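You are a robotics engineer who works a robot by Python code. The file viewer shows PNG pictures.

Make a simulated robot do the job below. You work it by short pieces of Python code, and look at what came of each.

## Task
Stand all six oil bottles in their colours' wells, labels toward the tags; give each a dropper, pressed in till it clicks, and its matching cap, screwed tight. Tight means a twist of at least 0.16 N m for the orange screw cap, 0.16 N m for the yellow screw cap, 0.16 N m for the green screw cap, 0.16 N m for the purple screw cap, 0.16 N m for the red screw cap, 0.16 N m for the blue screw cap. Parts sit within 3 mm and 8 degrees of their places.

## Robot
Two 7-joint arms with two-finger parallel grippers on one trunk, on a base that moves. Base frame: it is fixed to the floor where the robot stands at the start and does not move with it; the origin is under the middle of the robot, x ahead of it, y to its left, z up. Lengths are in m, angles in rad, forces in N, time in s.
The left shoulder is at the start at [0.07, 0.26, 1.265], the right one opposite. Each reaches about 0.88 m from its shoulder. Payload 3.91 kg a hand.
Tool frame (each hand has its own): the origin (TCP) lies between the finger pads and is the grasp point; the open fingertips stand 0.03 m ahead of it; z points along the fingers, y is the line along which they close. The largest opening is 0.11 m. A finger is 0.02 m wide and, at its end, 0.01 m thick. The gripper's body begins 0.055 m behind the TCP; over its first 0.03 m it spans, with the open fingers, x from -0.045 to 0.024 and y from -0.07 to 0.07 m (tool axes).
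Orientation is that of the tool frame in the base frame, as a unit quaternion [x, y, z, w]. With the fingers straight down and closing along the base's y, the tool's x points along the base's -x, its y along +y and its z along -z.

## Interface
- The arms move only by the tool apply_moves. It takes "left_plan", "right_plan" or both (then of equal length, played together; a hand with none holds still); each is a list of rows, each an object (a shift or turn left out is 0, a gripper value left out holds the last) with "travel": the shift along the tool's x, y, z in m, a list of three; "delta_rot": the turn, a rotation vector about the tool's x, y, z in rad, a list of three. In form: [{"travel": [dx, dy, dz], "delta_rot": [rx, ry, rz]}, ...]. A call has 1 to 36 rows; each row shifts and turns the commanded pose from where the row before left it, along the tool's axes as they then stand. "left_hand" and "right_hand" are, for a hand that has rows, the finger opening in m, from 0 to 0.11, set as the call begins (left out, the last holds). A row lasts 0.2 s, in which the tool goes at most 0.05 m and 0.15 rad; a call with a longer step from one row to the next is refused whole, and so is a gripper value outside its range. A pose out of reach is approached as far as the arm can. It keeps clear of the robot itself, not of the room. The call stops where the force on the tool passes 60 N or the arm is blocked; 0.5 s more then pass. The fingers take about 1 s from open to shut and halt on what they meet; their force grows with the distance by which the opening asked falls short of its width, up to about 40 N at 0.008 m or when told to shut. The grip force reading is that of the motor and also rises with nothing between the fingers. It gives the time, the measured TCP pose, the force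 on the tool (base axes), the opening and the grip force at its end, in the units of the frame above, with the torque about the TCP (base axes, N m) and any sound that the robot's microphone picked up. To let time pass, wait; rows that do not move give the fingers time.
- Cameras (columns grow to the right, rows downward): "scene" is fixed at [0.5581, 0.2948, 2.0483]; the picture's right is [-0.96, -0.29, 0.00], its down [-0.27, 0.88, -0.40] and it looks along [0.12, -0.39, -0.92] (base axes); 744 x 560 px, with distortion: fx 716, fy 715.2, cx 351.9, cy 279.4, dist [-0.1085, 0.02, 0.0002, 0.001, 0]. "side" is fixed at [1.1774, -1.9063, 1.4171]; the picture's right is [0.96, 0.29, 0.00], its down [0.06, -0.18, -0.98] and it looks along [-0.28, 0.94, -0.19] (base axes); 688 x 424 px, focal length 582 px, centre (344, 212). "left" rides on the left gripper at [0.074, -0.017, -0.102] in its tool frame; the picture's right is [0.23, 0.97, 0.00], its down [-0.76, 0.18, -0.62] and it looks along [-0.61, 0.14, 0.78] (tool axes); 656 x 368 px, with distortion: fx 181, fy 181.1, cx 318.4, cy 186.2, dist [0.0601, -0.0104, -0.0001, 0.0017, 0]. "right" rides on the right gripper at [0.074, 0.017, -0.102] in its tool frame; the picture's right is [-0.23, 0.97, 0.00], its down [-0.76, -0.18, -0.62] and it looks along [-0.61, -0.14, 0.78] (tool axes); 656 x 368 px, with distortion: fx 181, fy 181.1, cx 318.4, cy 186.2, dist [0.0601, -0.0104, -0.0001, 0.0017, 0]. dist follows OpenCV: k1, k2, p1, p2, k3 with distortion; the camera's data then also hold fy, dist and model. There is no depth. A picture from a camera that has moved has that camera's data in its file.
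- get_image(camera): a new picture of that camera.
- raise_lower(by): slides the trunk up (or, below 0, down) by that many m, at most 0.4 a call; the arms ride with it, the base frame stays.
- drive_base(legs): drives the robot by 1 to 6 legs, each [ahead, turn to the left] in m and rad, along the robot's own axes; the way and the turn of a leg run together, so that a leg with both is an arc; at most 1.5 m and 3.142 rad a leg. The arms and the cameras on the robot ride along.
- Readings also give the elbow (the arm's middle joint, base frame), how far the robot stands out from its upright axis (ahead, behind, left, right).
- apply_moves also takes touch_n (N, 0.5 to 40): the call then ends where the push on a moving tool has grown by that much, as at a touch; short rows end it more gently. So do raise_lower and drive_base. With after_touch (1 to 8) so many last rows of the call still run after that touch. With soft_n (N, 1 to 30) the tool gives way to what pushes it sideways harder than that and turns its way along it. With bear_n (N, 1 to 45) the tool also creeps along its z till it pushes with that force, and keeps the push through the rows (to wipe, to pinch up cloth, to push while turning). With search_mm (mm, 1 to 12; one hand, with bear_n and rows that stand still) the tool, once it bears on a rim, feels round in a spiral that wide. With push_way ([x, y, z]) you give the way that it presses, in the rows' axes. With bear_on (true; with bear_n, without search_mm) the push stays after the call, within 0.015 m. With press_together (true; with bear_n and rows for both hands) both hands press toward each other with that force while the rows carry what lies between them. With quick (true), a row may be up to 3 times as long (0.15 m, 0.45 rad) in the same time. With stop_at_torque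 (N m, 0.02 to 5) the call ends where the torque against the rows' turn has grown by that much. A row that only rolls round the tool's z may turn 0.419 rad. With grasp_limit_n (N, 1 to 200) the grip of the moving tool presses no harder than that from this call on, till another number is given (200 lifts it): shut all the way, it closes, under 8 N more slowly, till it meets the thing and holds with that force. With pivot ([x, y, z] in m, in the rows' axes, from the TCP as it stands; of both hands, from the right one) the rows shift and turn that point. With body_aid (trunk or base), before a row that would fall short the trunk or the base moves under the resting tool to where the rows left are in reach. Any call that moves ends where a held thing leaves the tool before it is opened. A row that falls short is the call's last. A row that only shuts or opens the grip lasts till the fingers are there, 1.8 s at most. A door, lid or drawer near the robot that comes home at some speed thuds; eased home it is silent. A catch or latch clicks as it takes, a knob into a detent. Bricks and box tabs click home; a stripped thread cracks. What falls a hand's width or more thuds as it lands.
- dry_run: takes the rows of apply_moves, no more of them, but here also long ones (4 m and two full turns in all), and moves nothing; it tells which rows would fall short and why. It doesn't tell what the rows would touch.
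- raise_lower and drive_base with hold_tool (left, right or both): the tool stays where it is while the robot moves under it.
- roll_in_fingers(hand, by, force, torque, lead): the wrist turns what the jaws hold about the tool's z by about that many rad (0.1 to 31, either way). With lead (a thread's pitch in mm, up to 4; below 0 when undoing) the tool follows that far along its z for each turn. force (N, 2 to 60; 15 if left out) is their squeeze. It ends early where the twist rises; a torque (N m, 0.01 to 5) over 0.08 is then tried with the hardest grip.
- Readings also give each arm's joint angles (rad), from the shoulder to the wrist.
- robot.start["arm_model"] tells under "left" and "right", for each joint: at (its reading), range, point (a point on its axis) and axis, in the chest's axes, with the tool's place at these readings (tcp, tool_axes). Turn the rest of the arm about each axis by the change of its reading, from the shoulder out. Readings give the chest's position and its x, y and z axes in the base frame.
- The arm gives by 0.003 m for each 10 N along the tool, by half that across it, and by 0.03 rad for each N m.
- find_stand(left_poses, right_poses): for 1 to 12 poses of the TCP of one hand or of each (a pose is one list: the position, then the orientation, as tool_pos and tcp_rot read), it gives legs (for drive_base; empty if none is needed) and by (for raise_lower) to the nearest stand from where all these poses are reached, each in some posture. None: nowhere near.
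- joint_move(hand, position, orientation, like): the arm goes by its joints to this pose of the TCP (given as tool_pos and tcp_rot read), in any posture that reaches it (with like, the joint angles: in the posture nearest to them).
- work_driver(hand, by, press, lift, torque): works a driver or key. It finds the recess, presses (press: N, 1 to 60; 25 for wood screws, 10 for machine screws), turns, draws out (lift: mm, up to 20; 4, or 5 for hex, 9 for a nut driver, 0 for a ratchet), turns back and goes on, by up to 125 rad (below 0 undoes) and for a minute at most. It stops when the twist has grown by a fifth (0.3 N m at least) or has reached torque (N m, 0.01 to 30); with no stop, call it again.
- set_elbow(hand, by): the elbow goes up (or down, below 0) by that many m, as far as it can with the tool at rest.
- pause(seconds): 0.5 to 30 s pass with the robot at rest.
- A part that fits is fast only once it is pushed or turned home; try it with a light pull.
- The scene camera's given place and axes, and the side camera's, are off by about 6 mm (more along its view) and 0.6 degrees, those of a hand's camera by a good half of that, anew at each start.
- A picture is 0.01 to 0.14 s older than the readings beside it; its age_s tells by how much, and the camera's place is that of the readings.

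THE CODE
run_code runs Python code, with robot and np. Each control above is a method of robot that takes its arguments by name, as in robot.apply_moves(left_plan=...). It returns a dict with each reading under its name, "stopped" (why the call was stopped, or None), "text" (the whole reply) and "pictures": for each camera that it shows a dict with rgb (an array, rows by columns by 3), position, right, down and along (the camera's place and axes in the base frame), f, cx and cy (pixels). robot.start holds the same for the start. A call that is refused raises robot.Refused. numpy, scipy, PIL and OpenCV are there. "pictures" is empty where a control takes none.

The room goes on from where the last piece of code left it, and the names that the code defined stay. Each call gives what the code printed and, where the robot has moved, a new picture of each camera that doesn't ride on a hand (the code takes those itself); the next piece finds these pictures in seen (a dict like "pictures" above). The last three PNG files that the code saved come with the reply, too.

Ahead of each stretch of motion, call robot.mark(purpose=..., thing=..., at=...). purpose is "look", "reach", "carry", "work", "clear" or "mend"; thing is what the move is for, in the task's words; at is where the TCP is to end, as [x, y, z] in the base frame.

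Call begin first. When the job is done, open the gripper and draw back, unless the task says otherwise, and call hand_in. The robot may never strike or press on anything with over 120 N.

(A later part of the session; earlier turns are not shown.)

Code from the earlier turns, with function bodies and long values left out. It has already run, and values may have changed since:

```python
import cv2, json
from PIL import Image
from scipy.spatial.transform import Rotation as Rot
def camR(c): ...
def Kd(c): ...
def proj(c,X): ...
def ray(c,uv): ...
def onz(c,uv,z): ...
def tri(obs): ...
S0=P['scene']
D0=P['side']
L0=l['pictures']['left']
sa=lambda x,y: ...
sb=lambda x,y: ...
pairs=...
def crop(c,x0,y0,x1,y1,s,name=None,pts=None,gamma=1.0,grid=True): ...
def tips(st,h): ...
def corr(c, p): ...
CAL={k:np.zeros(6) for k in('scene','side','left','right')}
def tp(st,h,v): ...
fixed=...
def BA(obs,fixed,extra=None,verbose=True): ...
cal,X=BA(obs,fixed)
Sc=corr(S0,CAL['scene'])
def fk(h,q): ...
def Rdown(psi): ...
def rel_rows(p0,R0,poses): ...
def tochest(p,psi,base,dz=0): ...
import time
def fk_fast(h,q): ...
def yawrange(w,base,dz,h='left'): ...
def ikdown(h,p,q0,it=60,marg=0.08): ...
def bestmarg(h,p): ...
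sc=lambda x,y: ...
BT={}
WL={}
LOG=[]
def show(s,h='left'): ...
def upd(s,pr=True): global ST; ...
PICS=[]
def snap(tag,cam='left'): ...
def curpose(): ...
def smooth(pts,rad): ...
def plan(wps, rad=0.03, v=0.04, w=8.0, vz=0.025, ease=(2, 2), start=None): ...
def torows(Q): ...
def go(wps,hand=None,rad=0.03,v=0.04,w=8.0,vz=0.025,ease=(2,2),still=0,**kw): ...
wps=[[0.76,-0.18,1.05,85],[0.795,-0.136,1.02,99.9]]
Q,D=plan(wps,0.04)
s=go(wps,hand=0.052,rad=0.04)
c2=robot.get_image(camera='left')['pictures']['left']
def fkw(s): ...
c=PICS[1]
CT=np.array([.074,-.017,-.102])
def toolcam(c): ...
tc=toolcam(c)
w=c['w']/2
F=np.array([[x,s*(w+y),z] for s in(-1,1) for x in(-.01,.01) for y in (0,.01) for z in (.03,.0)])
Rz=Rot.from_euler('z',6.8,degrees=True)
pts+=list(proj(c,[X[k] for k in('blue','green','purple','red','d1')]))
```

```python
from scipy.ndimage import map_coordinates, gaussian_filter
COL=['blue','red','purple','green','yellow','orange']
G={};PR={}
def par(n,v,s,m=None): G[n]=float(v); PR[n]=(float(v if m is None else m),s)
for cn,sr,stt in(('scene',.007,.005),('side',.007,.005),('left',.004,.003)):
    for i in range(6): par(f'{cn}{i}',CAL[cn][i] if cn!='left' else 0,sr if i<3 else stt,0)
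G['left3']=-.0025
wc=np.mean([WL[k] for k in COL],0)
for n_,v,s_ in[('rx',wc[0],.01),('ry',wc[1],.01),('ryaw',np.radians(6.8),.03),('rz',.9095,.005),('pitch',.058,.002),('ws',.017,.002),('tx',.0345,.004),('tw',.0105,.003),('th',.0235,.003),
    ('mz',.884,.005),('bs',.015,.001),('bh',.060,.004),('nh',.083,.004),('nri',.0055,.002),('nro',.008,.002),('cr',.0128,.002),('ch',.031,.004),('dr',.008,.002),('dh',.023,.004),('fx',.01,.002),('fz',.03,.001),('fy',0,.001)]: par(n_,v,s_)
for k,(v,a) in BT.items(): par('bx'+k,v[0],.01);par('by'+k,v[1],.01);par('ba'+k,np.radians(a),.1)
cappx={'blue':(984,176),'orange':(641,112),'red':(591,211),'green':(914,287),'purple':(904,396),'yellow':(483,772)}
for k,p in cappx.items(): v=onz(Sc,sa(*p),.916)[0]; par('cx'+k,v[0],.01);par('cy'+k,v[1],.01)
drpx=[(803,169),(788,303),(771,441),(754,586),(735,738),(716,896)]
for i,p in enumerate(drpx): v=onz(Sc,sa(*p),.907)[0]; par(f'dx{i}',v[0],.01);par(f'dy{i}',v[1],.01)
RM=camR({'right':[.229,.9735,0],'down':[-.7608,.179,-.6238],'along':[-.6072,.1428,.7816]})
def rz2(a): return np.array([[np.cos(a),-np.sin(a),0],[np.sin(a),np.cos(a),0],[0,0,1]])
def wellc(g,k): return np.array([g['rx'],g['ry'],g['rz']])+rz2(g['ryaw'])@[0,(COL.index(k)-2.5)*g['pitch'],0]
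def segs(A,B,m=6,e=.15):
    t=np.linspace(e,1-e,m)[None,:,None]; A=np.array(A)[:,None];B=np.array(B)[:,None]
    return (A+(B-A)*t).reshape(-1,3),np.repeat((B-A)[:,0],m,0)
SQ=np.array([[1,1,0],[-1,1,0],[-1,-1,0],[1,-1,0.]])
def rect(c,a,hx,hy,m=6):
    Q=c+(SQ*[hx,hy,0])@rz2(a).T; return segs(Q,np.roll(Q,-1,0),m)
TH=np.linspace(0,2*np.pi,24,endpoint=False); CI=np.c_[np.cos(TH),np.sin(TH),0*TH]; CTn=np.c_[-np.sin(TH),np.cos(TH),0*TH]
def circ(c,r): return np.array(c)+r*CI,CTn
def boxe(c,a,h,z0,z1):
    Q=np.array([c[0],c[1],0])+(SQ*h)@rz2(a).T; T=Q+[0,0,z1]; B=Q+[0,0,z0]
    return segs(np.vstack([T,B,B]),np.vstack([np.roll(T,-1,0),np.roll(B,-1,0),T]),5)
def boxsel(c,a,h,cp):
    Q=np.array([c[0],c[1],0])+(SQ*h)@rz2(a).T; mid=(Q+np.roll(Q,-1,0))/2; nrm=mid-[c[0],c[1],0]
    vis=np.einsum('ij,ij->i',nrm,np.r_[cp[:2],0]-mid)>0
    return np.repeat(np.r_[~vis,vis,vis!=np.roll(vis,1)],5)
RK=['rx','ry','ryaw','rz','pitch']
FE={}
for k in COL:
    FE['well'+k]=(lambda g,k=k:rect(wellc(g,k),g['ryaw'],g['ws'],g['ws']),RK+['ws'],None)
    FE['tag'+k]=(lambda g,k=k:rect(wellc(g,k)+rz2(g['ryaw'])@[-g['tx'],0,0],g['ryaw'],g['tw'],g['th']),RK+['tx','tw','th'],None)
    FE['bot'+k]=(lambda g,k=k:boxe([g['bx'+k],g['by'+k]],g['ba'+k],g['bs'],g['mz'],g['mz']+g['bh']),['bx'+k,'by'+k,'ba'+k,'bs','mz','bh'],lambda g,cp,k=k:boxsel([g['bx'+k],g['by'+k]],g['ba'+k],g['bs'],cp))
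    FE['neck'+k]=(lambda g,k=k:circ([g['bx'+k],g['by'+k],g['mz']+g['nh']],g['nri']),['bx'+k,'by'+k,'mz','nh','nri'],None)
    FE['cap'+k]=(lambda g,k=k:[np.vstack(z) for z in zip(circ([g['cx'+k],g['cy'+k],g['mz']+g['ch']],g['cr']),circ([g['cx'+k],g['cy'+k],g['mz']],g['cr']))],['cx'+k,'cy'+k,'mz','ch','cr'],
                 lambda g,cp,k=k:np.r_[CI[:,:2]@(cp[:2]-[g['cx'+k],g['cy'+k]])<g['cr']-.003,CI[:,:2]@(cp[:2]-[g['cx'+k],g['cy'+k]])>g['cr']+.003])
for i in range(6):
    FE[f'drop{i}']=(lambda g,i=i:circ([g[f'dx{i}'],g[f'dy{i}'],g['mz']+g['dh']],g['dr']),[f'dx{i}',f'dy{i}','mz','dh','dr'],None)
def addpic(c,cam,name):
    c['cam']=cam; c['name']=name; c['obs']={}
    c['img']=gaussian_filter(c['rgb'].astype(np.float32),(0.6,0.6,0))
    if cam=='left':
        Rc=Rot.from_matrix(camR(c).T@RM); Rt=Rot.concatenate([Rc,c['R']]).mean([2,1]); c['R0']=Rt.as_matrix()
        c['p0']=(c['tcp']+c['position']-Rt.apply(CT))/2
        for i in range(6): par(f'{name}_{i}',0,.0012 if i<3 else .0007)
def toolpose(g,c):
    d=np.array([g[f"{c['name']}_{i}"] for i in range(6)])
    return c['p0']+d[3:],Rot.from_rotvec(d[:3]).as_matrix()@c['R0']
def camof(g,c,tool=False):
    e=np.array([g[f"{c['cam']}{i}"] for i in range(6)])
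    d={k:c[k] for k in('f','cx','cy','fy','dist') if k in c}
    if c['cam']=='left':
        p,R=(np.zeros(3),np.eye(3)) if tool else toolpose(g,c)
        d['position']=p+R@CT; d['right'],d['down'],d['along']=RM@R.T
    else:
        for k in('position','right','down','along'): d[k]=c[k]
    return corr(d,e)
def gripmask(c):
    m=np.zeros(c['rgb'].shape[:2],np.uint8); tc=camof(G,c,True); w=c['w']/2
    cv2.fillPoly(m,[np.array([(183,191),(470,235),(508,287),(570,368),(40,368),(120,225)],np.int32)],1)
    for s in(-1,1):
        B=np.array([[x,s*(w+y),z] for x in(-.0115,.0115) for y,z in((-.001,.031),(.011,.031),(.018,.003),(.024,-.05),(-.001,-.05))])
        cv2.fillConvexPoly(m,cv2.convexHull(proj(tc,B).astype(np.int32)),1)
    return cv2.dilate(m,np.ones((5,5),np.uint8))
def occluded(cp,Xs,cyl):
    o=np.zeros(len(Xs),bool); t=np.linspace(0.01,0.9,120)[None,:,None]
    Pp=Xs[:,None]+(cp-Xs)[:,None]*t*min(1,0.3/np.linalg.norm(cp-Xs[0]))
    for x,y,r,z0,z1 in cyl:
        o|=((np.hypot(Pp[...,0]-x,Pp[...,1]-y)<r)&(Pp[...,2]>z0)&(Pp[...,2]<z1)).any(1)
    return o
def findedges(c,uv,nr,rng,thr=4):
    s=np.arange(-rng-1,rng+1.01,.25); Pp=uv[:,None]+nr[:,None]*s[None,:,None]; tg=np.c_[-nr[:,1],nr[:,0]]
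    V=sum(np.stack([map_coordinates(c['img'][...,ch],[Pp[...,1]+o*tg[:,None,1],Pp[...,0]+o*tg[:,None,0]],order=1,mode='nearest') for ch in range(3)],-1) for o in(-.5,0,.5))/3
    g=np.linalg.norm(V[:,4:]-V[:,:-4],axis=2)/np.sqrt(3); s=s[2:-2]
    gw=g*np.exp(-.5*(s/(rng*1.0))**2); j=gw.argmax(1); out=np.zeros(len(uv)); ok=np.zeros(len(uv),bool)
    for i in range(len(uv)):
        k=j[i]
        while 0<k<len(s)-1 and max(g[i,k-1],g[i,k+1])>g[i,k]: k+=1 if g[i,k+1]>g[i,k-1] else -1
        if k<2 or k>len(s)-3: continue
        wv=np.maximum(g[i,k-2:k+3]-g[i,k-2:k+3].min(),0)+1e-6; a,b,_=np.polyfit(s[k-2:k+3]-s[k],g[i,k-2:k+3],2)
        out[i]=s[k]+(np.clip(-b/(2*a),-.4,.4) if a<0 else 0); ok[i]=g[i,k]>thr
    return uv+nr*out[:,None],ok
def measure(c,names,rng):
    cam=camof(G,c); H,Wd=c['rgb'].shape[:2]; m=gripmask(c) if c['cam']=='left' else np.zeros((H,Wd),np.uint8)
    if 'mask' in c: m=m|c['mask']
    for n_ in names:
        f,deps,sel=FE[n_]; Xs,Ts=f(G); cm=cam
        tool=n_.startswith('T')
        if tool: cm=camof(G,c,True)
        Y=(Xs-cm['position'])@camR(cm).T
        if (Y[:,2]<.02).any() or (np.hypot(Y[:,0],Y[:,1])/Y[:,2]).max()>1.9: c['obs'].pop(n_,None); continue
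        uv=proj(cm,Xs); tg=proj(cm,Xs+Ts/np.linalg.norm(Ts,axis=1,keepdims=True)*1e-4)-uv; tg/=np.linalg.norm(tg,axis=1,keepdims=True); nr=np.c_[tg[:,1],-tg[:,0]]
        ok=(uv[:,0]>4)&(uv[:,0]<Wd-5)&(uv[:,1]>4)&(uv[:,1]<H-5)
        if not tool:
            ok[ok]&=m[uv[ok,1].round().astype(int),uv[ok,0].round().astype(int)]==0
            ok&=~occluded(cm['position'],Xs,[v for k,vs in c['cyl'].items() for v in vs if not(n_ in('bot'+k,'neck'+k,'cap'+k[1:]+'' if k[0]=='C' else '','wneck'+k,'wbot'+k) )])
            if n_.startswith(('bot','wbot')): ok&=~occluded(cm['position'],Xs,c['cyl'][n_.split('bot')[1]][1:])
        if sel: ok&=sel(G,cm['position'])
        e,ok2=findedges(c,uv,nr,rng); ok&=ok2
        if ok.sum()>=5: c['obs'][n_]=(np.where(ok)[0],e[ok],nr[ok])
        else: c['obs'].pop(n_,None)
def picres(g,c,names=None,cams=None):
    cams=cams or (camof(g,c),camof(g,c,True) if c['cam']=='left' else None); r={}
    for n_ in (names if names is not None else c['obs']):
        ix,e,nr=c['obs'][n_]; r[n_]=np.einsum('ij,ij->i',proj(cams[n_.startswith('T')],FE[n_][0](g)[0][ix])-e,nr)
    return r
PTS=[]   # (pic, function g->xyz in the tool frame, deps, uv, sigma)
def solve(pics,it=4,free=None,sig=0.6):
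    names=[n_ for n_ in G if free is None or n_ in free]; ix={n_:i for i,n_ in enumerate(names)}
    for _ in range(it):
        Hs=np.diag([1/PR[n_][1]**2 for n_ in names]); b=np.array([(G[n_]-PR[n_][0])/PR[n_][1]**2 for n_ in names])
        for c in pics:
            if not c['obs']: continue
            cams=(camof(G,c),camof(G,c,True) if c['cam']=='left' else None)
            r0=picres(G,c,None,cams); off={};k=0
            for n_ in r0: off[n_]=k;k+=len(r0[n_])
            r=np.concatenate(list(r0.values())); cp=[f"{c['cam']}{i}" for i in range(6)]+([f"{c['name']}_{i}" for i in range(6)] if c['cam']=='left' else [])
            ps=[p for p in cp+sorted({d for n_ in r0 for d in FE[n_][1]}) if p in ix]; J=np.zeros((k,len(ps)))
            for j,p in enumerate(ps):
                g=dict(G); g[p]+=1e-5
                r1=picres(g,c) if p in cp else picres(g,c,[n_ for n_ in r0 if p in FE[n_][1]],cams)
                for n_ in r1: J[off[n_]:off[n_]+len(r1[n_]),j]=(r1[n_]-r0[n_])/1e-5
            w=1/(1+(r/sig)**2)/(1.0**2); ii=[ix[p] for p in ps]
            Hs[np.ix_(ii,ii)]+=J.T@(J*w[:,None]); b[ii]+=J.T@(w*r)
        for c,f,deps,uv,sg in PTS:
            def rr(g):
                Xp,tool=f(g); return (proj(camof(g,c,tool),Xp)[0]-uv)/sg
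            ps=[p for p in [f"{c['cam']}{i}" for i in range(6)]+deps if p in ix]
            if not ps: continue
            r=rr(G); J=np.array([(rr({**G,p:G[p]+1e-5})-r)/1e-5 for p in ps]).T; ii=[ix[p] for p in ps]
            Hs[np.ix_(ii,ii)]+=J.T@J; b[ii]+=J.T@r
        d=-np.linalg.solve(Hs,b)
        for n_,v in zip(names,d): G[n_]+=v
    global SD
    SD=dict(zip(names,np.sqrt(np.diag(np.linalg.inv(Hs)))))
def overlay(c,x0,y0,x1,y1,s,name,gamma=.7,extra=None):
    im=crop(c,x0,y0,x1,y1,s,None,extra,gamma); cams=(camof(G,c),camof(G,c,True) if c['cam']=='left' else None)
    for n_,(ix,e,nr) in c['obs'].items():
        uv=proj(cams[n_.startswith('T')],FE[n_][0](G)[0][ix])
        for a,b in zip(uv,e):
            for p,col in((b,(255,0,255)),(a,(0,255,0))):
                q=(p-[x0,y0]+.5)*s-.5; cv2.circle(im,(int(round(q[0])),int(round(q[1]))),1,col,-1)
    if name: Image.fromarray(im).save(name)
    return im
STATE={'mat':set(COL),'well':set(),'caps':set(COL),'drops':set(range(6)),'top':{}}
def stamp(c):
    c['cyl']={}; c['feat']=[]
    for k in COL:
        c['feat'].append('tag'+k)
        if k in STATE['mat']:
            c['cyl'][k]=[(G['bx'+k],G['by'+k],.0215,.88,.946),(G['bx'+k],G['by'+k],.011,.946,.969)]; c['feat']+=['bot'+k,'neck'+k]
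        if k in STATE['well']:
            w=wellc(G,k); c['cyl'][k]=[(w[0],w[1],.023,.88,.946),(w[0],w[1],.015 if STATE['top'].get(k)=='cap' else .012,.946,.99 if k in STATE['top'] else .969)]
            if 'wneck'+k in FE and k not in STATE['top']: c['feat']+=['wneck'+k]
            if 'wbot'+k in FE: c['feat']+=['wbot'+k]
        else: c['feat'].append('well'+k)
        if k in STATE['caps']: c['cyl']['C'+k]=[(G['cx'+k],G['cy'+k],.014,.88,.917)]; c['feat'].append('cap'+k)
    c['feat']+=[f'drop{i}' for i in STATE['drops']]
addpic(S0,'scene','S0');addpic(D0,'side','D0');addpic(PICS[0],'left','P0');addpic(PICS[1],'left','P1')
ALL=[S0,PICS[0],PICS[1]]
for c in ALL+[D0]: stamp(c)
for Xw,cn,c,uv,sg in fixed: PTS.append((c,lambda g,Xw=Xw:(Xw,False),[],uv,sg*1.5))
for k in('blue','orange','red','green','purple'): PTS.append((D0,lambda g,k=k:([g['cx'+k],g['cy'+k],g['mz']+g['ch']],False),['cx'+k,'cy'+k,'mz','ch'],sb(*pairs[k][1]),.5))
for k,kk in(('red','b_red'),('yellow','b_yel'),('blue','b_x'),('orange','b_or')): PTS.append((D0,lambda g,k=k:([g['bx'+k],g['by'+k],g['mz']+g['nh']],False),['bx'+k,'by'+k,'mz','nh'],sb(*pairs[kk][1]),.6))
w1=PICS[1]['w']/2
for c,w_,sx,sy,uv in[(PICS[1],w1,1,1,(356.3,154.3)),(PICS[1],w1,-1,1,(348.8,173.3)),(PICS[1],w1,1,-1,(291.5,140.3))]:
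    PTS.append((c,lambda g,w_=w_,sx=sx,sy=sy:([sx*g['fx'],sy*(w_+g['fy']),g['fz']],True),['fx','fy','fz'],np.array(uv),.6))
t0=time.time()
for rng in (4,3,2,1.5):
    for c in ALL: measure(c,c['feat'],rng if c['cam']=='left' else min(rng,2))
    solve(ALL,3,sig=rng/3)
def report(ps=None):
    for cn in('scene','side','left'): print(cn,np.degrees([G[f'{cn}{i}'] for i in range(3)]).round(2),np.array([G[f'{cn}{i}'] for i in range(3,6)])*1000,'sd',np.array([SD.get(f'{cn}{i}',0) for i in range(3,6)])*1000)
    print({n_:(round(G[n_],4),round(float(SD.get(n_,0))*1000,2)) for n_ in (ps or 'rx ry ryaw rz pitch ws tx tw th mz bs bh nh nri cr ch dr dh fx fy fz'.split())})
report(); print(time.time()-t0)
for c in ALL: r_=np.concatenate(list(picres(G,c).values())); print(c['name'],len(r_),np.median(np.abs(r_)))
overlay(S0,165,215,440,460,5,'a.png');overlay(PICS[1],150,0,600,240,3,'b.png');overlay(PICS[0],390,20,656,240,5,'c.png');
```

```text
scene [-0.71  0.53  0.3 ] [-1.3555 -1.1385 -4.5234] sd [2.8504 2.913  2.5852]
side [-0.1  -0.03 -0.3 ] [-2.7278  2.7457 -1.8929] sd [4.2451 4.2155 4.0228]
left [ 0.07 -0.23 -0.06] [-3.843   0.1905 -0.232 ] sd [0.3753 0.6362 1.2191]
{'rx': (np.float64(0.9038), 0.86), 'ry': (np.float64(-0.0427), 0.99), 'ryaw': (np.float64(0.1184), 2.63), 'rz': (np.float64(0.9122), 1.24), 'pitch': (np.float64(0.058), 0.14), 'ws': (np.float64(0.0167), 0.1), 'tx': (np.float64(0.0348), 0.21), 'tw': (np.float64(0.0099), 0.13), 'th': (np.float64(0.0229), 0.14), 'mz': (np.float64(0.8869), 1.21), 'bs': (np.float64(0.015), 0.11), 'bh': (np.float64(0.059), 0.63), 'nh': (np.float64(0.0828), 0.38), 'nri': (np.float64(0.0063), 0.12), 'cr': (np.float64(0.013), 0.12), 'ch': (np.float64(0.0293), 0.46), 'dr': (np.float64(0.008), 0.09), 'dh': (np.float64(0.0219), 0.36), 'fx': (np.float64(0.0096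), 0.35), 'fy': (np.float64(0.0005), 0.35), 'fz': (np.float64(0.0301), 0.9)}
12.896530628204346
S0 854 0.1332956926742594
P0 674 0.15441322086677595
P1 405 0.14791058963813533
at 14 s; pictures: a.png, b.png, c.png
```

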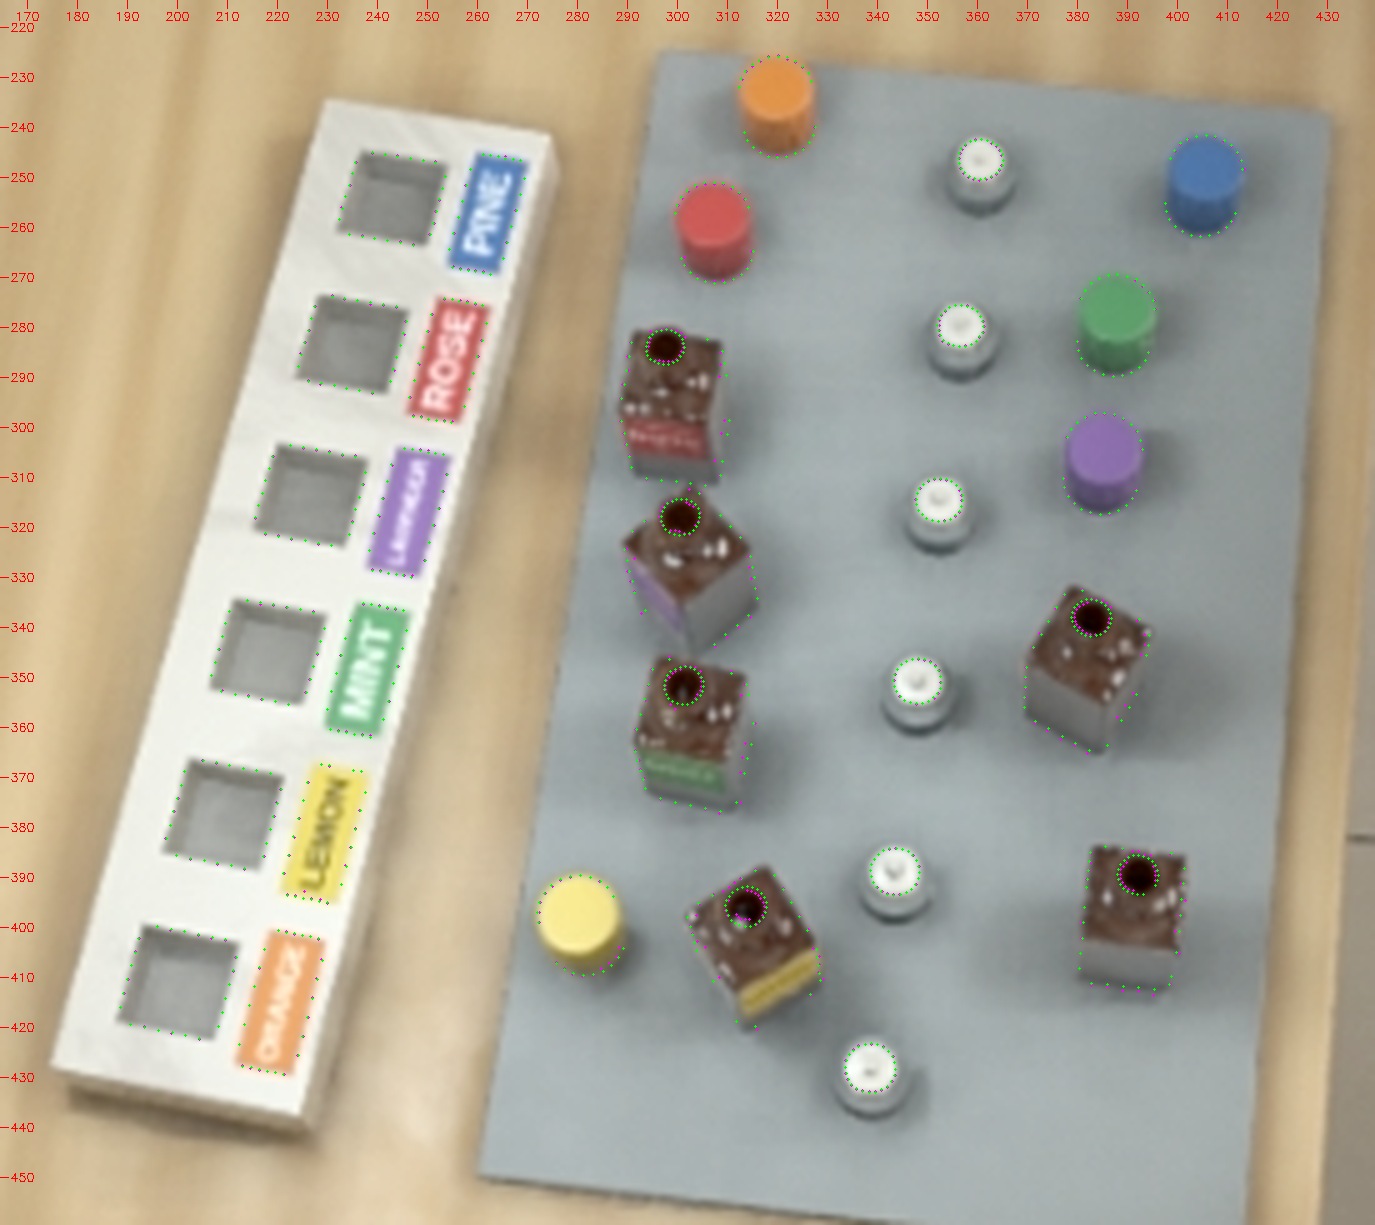

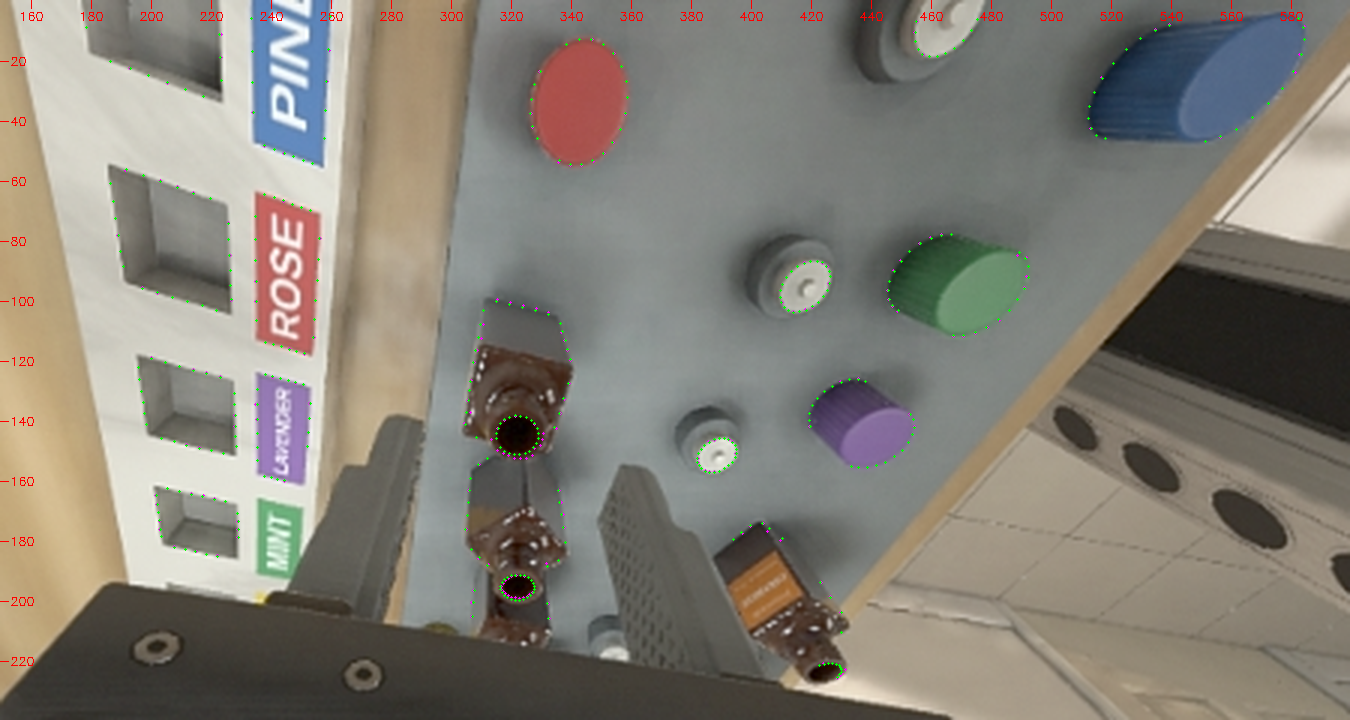

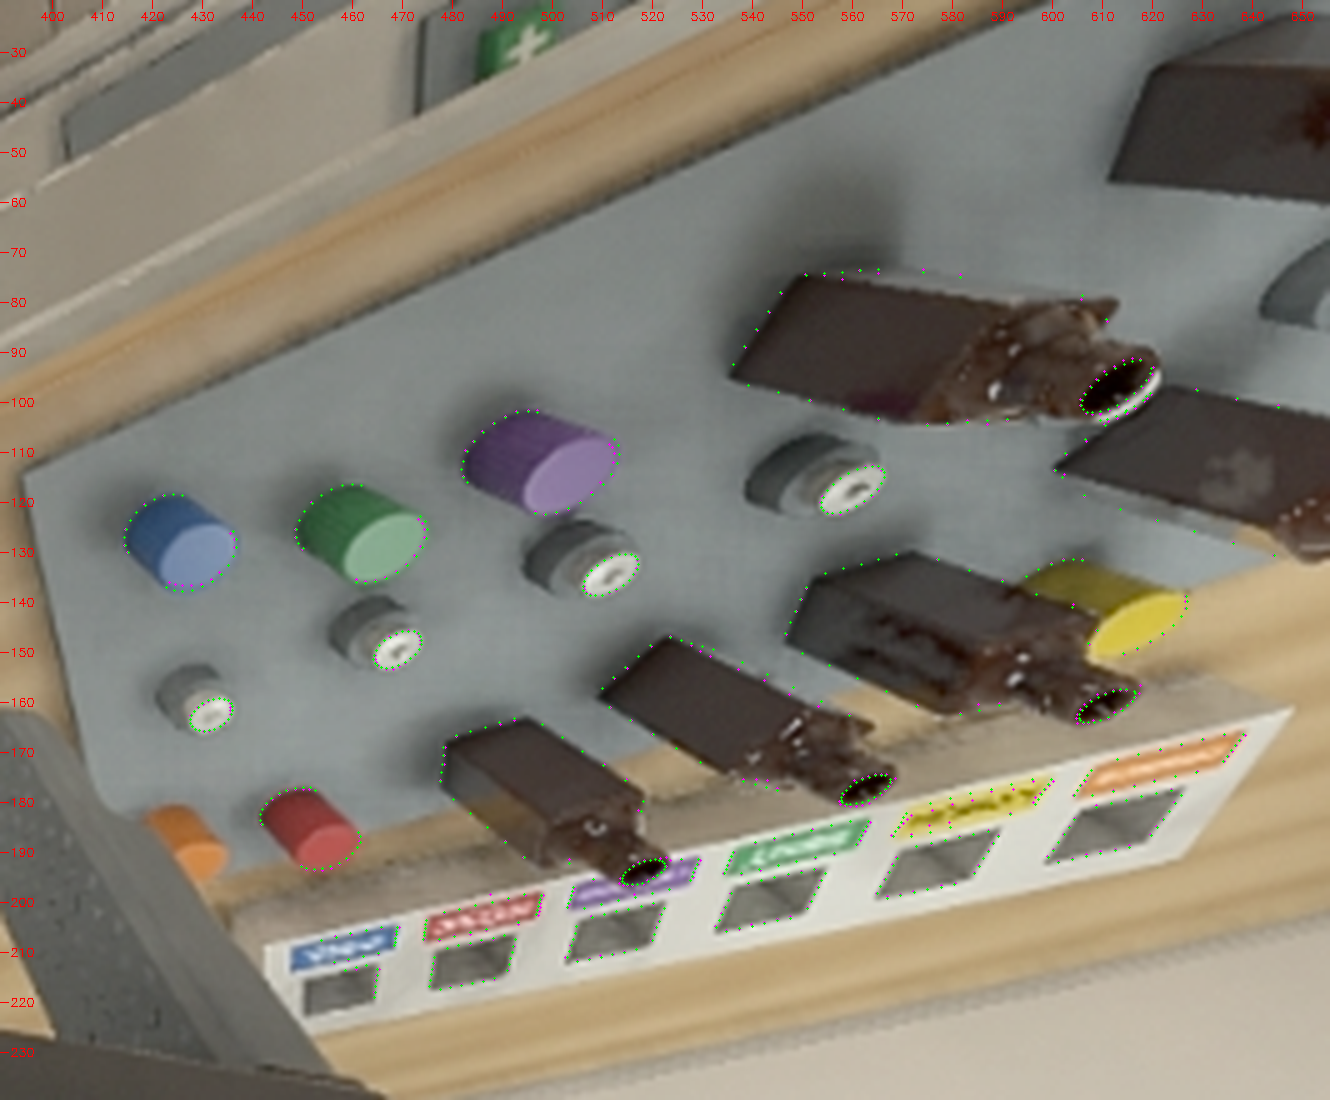

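```python
for k in COL: print(k,'bottle %.4f %.4f %.1f'%(G['bx'+k],G['by'+k],np.degrees(G['ba'+k])),'cap %.4f %.4f'%(G['cx'+k],G['cy'+k]),'well',wellc(G,k))
EST={}
def setest(p,R): EST['p']=np.array(p,float); EST['R']=Rot.from_matrix(R) if isinstance(R,np.ndarray) else R
setest(*toolpose(G,PICS[1])); print('est',EST['p'],'read',ST['left_tool_pos'])
def curpose():
    p=EST['p']; R=EST['R']; M=R.as_matrix()
    a=np.degrees(np.arctan2(-M[1,0],-M[0,0])); q7=ST['left_joint angles'][6]
    guess=np.degrees(q7+3.0)+30
    a+=360*np.round((guess-a)/360)
    return p,R,a
def fromreading(): setest(ST['left_tool_pos'],Rot.from_quat(ST['left_tcp_rot']))
def go(wps,hand=None,rad=0.03,v=0.04,w=8.0,vz=0.025,ease=(2,2),still=0,pre=0,**kw):
    Q,D=plan(wps,rad,v,w,vz,ease); rows=[{}]*pre+torows(Q)+[{}]*still
    assert len(rows)<=36,len(rows)
    if hand is not None: kw['left_hand']=hand
    s=robot.apply_moves(left_plan=rows,**kw); upd(s)
    if s['stopped'] or 'short' in s['text'] or 'bear_n' in kw: fromreading()
    else: setest(Q[-1,:3],Rdown(np.radians(Q[-1,3])))
    print('   rows',len(rows),'err mm',((np.array(s['left_tool_pos'])-Q[-1,:3])*1000).round(1),'elbow',s['left_elbow'],'q',s['left_joint angles'],'chest z',s['chest position'][2])
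    return s
def grip(w,**kw): return upd(robot.apply_moves(left_plan=[{}],left_hand=w,**kw))
def look(tag,held=None,rngs=(3,2,1.5),keep=True):
    c=snap(tag); name='P%d'%(len(PICS)-1); addpic(c,'left',name); stamp(c); c['dead']=EST['p'].copy()
    own=[f'{name}_{i}' for i in range(6)]
    if held:
        c['feat']=[n_ for n_ in c['feat']]+held['feat']; own+=held['par']
        m=np.zeros(c['rgb'].shape[:2],np.uint8); cv2.fillConvexPoly(m,cv2.convexHull(proj(camof(G,c,True),held['hull'](G)).astype(np.int32)),1); c['mask']=cv2.dilate(m,np.ones((7,7),np.uint8))
    for rng in rngs: measure(c,c['feat'],rng); solve([c],2,free=set(own),sig=rng/3)
    if keep: ALL.append(c)
    p,R=toolpose(G,c); r_=picres(G,c)
    print('   vis',p,'vis-dead',((p-EST['p'])*1000).round(1),'vis-read',((p-c['p0'])*1000).round(1),'tilt',np.degrees(R[:2,2]).round(2),'n',sum(map(len,r_.values())),'med %.2f'%(np.median(np.abs(np.concatenate(list(r_.values())))) if r_ else -1))
    if held: print('   held',{n_:round(G[n_]*1000,2) for n_ in held['par']})
    setest(p,R); return c
def heldbottle(k,zb):
    # zb: the bottle's foot along the tool's z
    ps=['hx'+k,'hy'+k,'hz'+k]; par(ps[0],0,.003);par(ps[1],0,.0007);par(ps[2],zb,.0007)
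    FE['Tneck'+k]=(lambda g:circ([g[ps[0]],g[ps[1]],g[ps[2]]-g['nh']],g['nri']),ps+['nh','nri'],None)
    def f(g):
        x=g[ps[0]]+g['bs'];y=g[ps[1]];z=g[ps[2]];b=g['bs']
        return segs([[x,y-b,z],[x,y+b,z]],[[x,y+b,z],[x,y+b,z-.025]],8)
    FE['Tbot'+k]=(f,ps+['bs'],None)
    hull=lambda g:np.array([[g[ps[0]]+a*.015,g[ps[1]]+b*.015,g[ps[2]]-z] for a in(-1,1) for b in(-1,1) for z in(0,.083)])
    return dict(feat=['Tneck'+k,'Tbot'+k],par=ps,hull=hull,k=k)
k='red'; ZG=0.068
s=go([[G['bx'+k],G['by'+k],G['mz']+ZG,np.degrees(G['ba'+k])+90]],vz=0.022,ease=(1,2))
s=grip(0.0,grasp_limit_n=20)
STATE['mat'].discard(k); H=heldbottle(k,ZG)
c=look('grip red',H)
overlay(c,150,0,600,240,3,'a.png');overlay(c,260,100,400,220,8,'b.png',gamma=.5);
```

```text
blue bottle 0.5963 -0.0105 11.3 cap 0.6466 -0.2818 well [ 0.9209 -0.1868  0.9122]
red bottle 0.7960 -0.1374 9.9 cap 0.8086 -0.2122 well [ 0.914  -0.1292  0.9122]
purple bottle 0.7714 -0.0816 -30.9 cap 0.6511 -0.1674 well [ 0.9072 -0.0715  0.9122]
green bottle 0.7516 -0.0274 4.8 cap 0.6615 -0.2195 well [ 0.9003 -0.0139  0.9122]
yellow bottle 0.7097 0.0353 -41.7 cap 0.7689 0.0413 well [0.8935 0.0437 0.9122]
orange bottle 0.6342 -0.0878 -12.4 cap 0.8030 -0.2672 well [0.8866 0.1013 0.9122]
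est [ 0.7954 -0.1346  1.0182] read [0.7953, -0.1339, 1.0194]
t 15.3 pos [ 0.7963 -0.137   0.956 ] psi 100.2 tilt [-0.01  0.16] F [0.1, 0.4, 0.2] T [0.02, 0.01, -0.01] w 0.0525 f 0.1 stop None
   > left joints allow a turn about the tool's z of: [1.222, -5.061]
   rows 5 err mm [0.3 0.4 1.1] elbow [0.6973, 0.0224, 1.3611] q [1.515, 1.018, -2.152, 1.634, -0.946, -0.068, -1.861] chest z 1.3917
t 16.6 pos [ 0.7962 -0.137   0.9559] psi 100.2 tilt [-0.01  0.16] F [-0.1, -0.2, 0.1] T [0.01, 0.04, 0.02] w 0.0313 f 19.6 stop None
   > left joints allow a turn about the tool's z of: [1.222, -5.061]
pic 2 grip red cam in tool [  74.5633  -17.8185 -101.3061] [-0.6074  0.1404  0.7819]
   vis [ 0.797  -0.1385  0.9554] vis-dead [ 1.  -1.1  0.5] vis-read [ 0.2 -1.4 -0.2] tilt [-0.06  0.11] n 286 med 0.15
   held {'hxred': np.float64(-0.68), 'hyred': np.float64(-0.28), 'hzred': np.float64(68.42)}
at 17 s; pictures: scene, side, a.png, b.png
```

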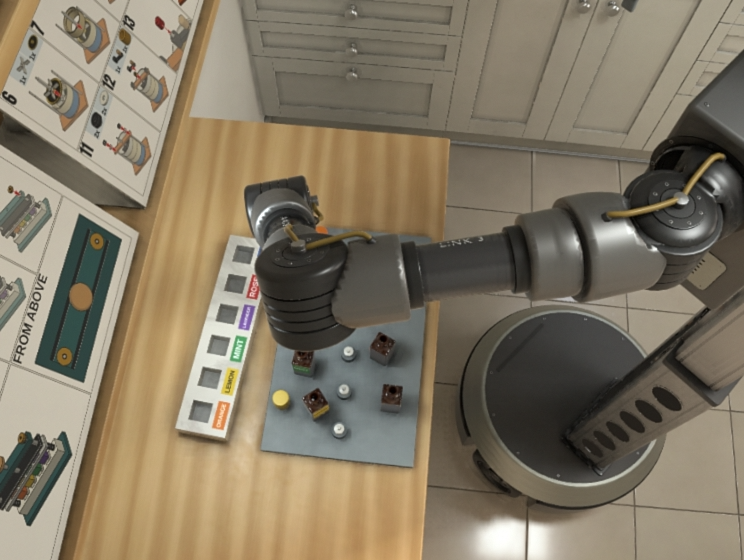

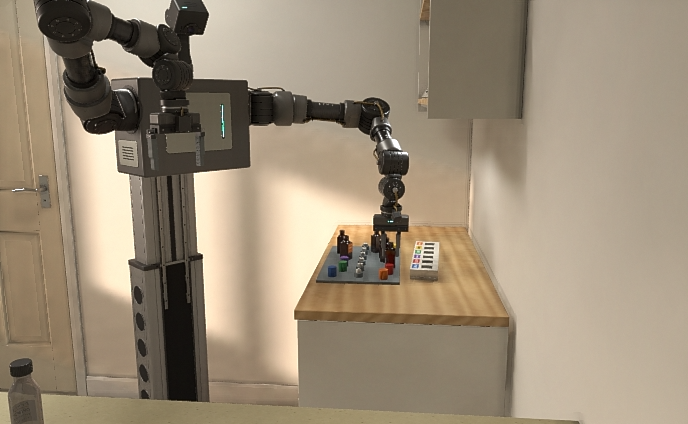

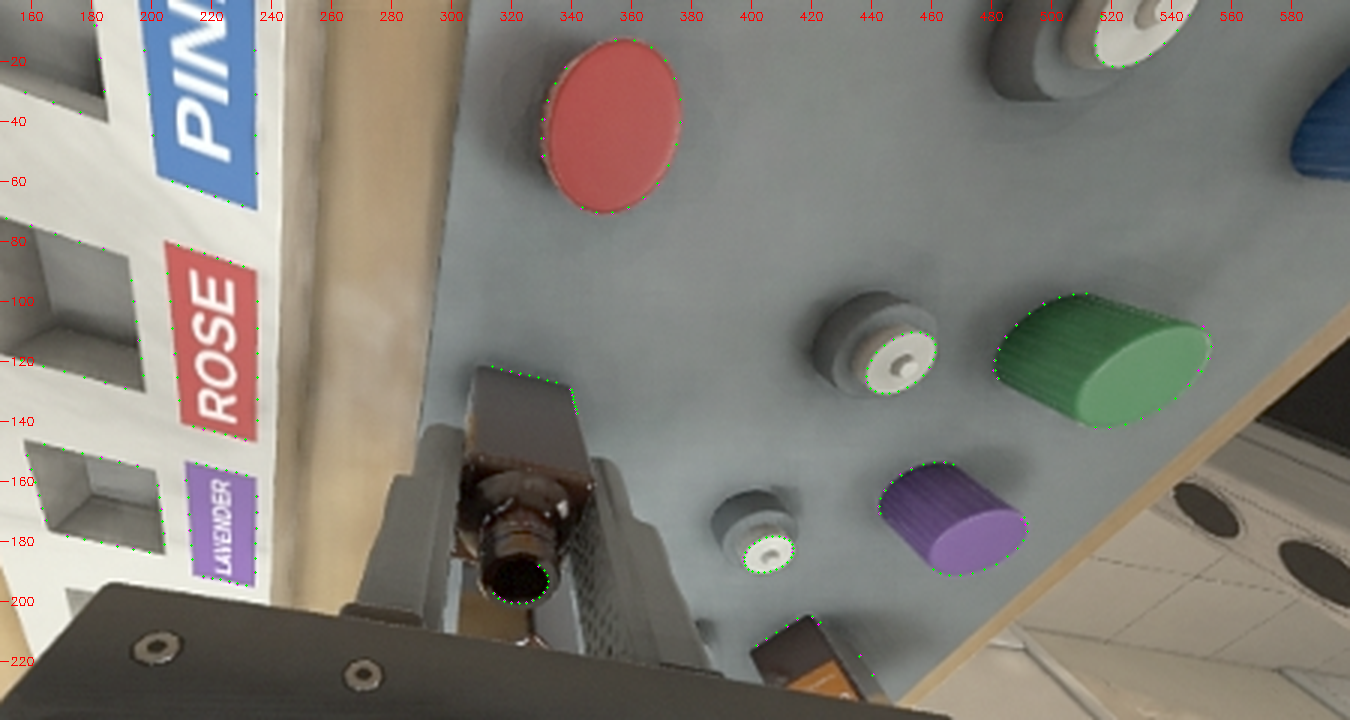

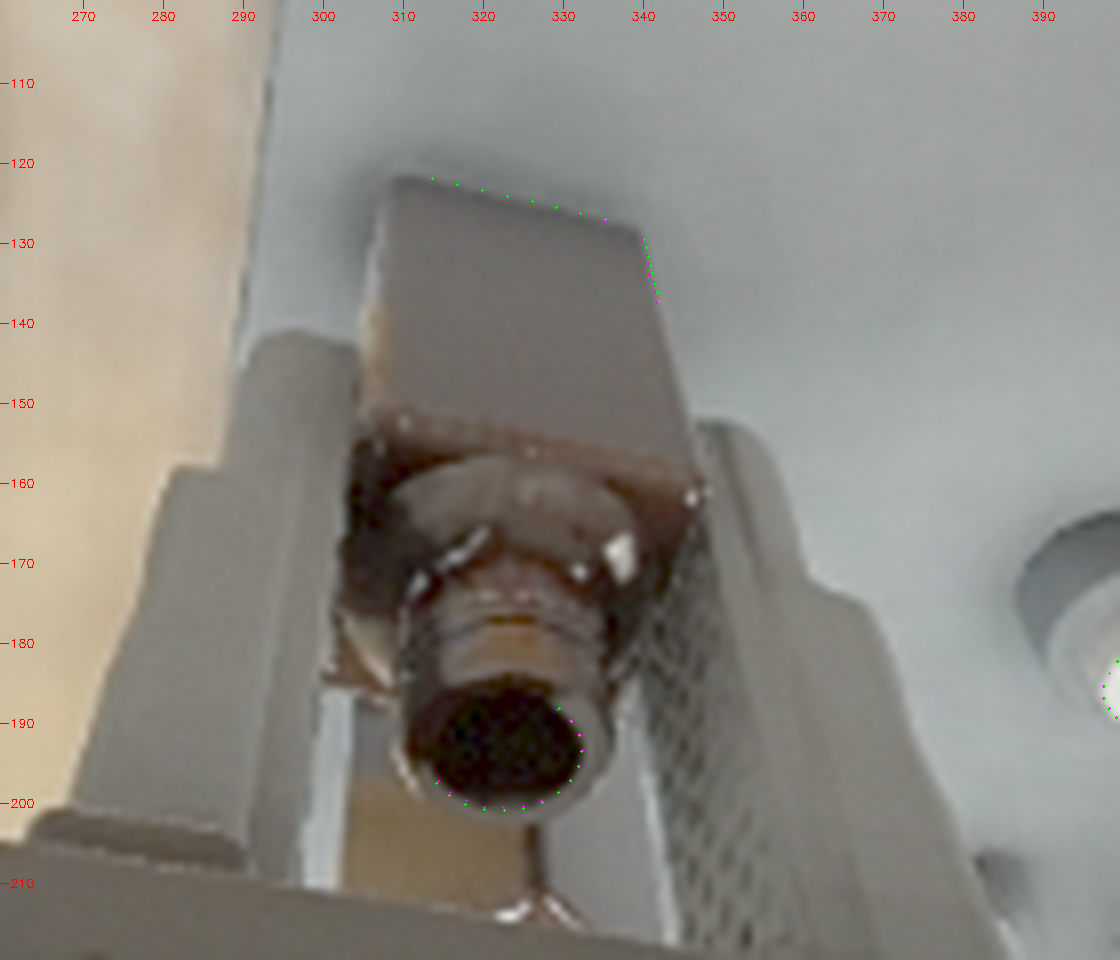

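```python
def refit(last=None,it=2):
    solve(ALL,it,sig=.5); c=ALL[-1]; setest(*toolpose(G,c))
refit(); report()
def tcpfor(xy,H,psi):
    o=Rdown(np.radians(psi)).apply([G[H['par'][0]],G[H['par'][1]],0]); return np.array(xy[:2])-o[:2]
k='red'; psi=np.degrees(G['ryaw'])+180; p,R,a=curpose(); t=tcpfor(wellc(G,k),H,psi); zh=G['rz']+G['hz'+k]+0.007
robot.mark(purpose='carry',thing='red oil bottle',at=[t[0],t[1],0.952])
s=go([[p[0],p[1],zh+.012,a],[t[0],t[1],zh+.012,psi],[t[0],t[1],zh,psi]],rad=[0.022,0.02])
c=look('over red well',H)
overlay(c,100,0,600,240,3,'a.png');overlay(c,260,80,400,220,8,'b.png',gamma=.6);
```

```text
scene [-0.69  0.53  0.28] [-1.3286 -1.4403 -5.2634] sd [2.8087 2.8574 2.4463]
side [-0.1  -0.04 -0.25] [-3.0093  2.4031 -1.2665] sd [4.2159 4.1828 3.8956]
left [ 0.07 -0.25 -0.06] [-3.8262  0.3013 -0.846 ] sd [0.3487 0.5418 0.9333]
{'rx': (np.float64(0.9037), 0.73), 'ry': (np.float64(-0.0424), 0.87), 'ryaw': (np.float64(0.1178), 2.47), 'rz': (np.float64(0.9128), 0.96), 'pitch': (np.float64(0.058), 0.13), 'ws': (np.float64(0.0168), 0.08), 'tx': (np.float64(0.0348), 0.16), 'tw': (np.float64(0.0099), 0.1), 'th': (np.float64(0.0229), 0.11), 'mz': (np.float64(0.8875), 0.89), 'bs': (np.float64(0.015), 0.11), 'bh': (np.float64(0.0591), 0.6), 'nh': (np.float64(0.0827), 0.33), 'nri': (np.float64(0.0063), 0.11), 'cr': (np.float64(0.0131), 0.09), 'ch': (np.float64(0.0293), 0.35), 'dr': (np.float64(0.008), 0.08), 'dh': (np.float64(0.0219), 0.3), 'fx': (np.float64(0.0097), 0.35), 'fy': (np.float64(0.0006), 0.33), 'fz': (np.float64(0.0301), 0.84)}
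t 20.0 pos [ 0.9121 -0.1283  0.9894] psi 186.9 tilt [ 0.03 -0.46] F [-0.2, 0.3, -0.6] T [-0.05, 0.03, 0.0] w 0.0313 f 19.7 stop None
   > left joints allow a turn about the tool's z of: [2.443, -4.014]
   rows 15 err mm [-2.5  0.7  1.5] elbow [0.7124, -0.0314, 1.3505] q [1.461, 0.874, -1.939, 1.052, -1.133, 0.159, -0.724] chest z 1.3889
pic 3 over red well cam in tool [  74.5122  -16.087  -100.4675] [-0.6068  0.1394  0.7825]
   vis [ 0.9133 -0.1291  0.9886] vis-dead [-1.2 -0.1  0.6] vis-read [ 0.9 -0.5 -0. ] tilt [ 0.11 -0.41] n 250 med 0.19
   held {'hxred': np.float64(-0.81), 'hyred': np.float64(0.01), 'hzred': np.float64(68.23)}
at 20 s; pictures: scene, side, a.png, b.png
```

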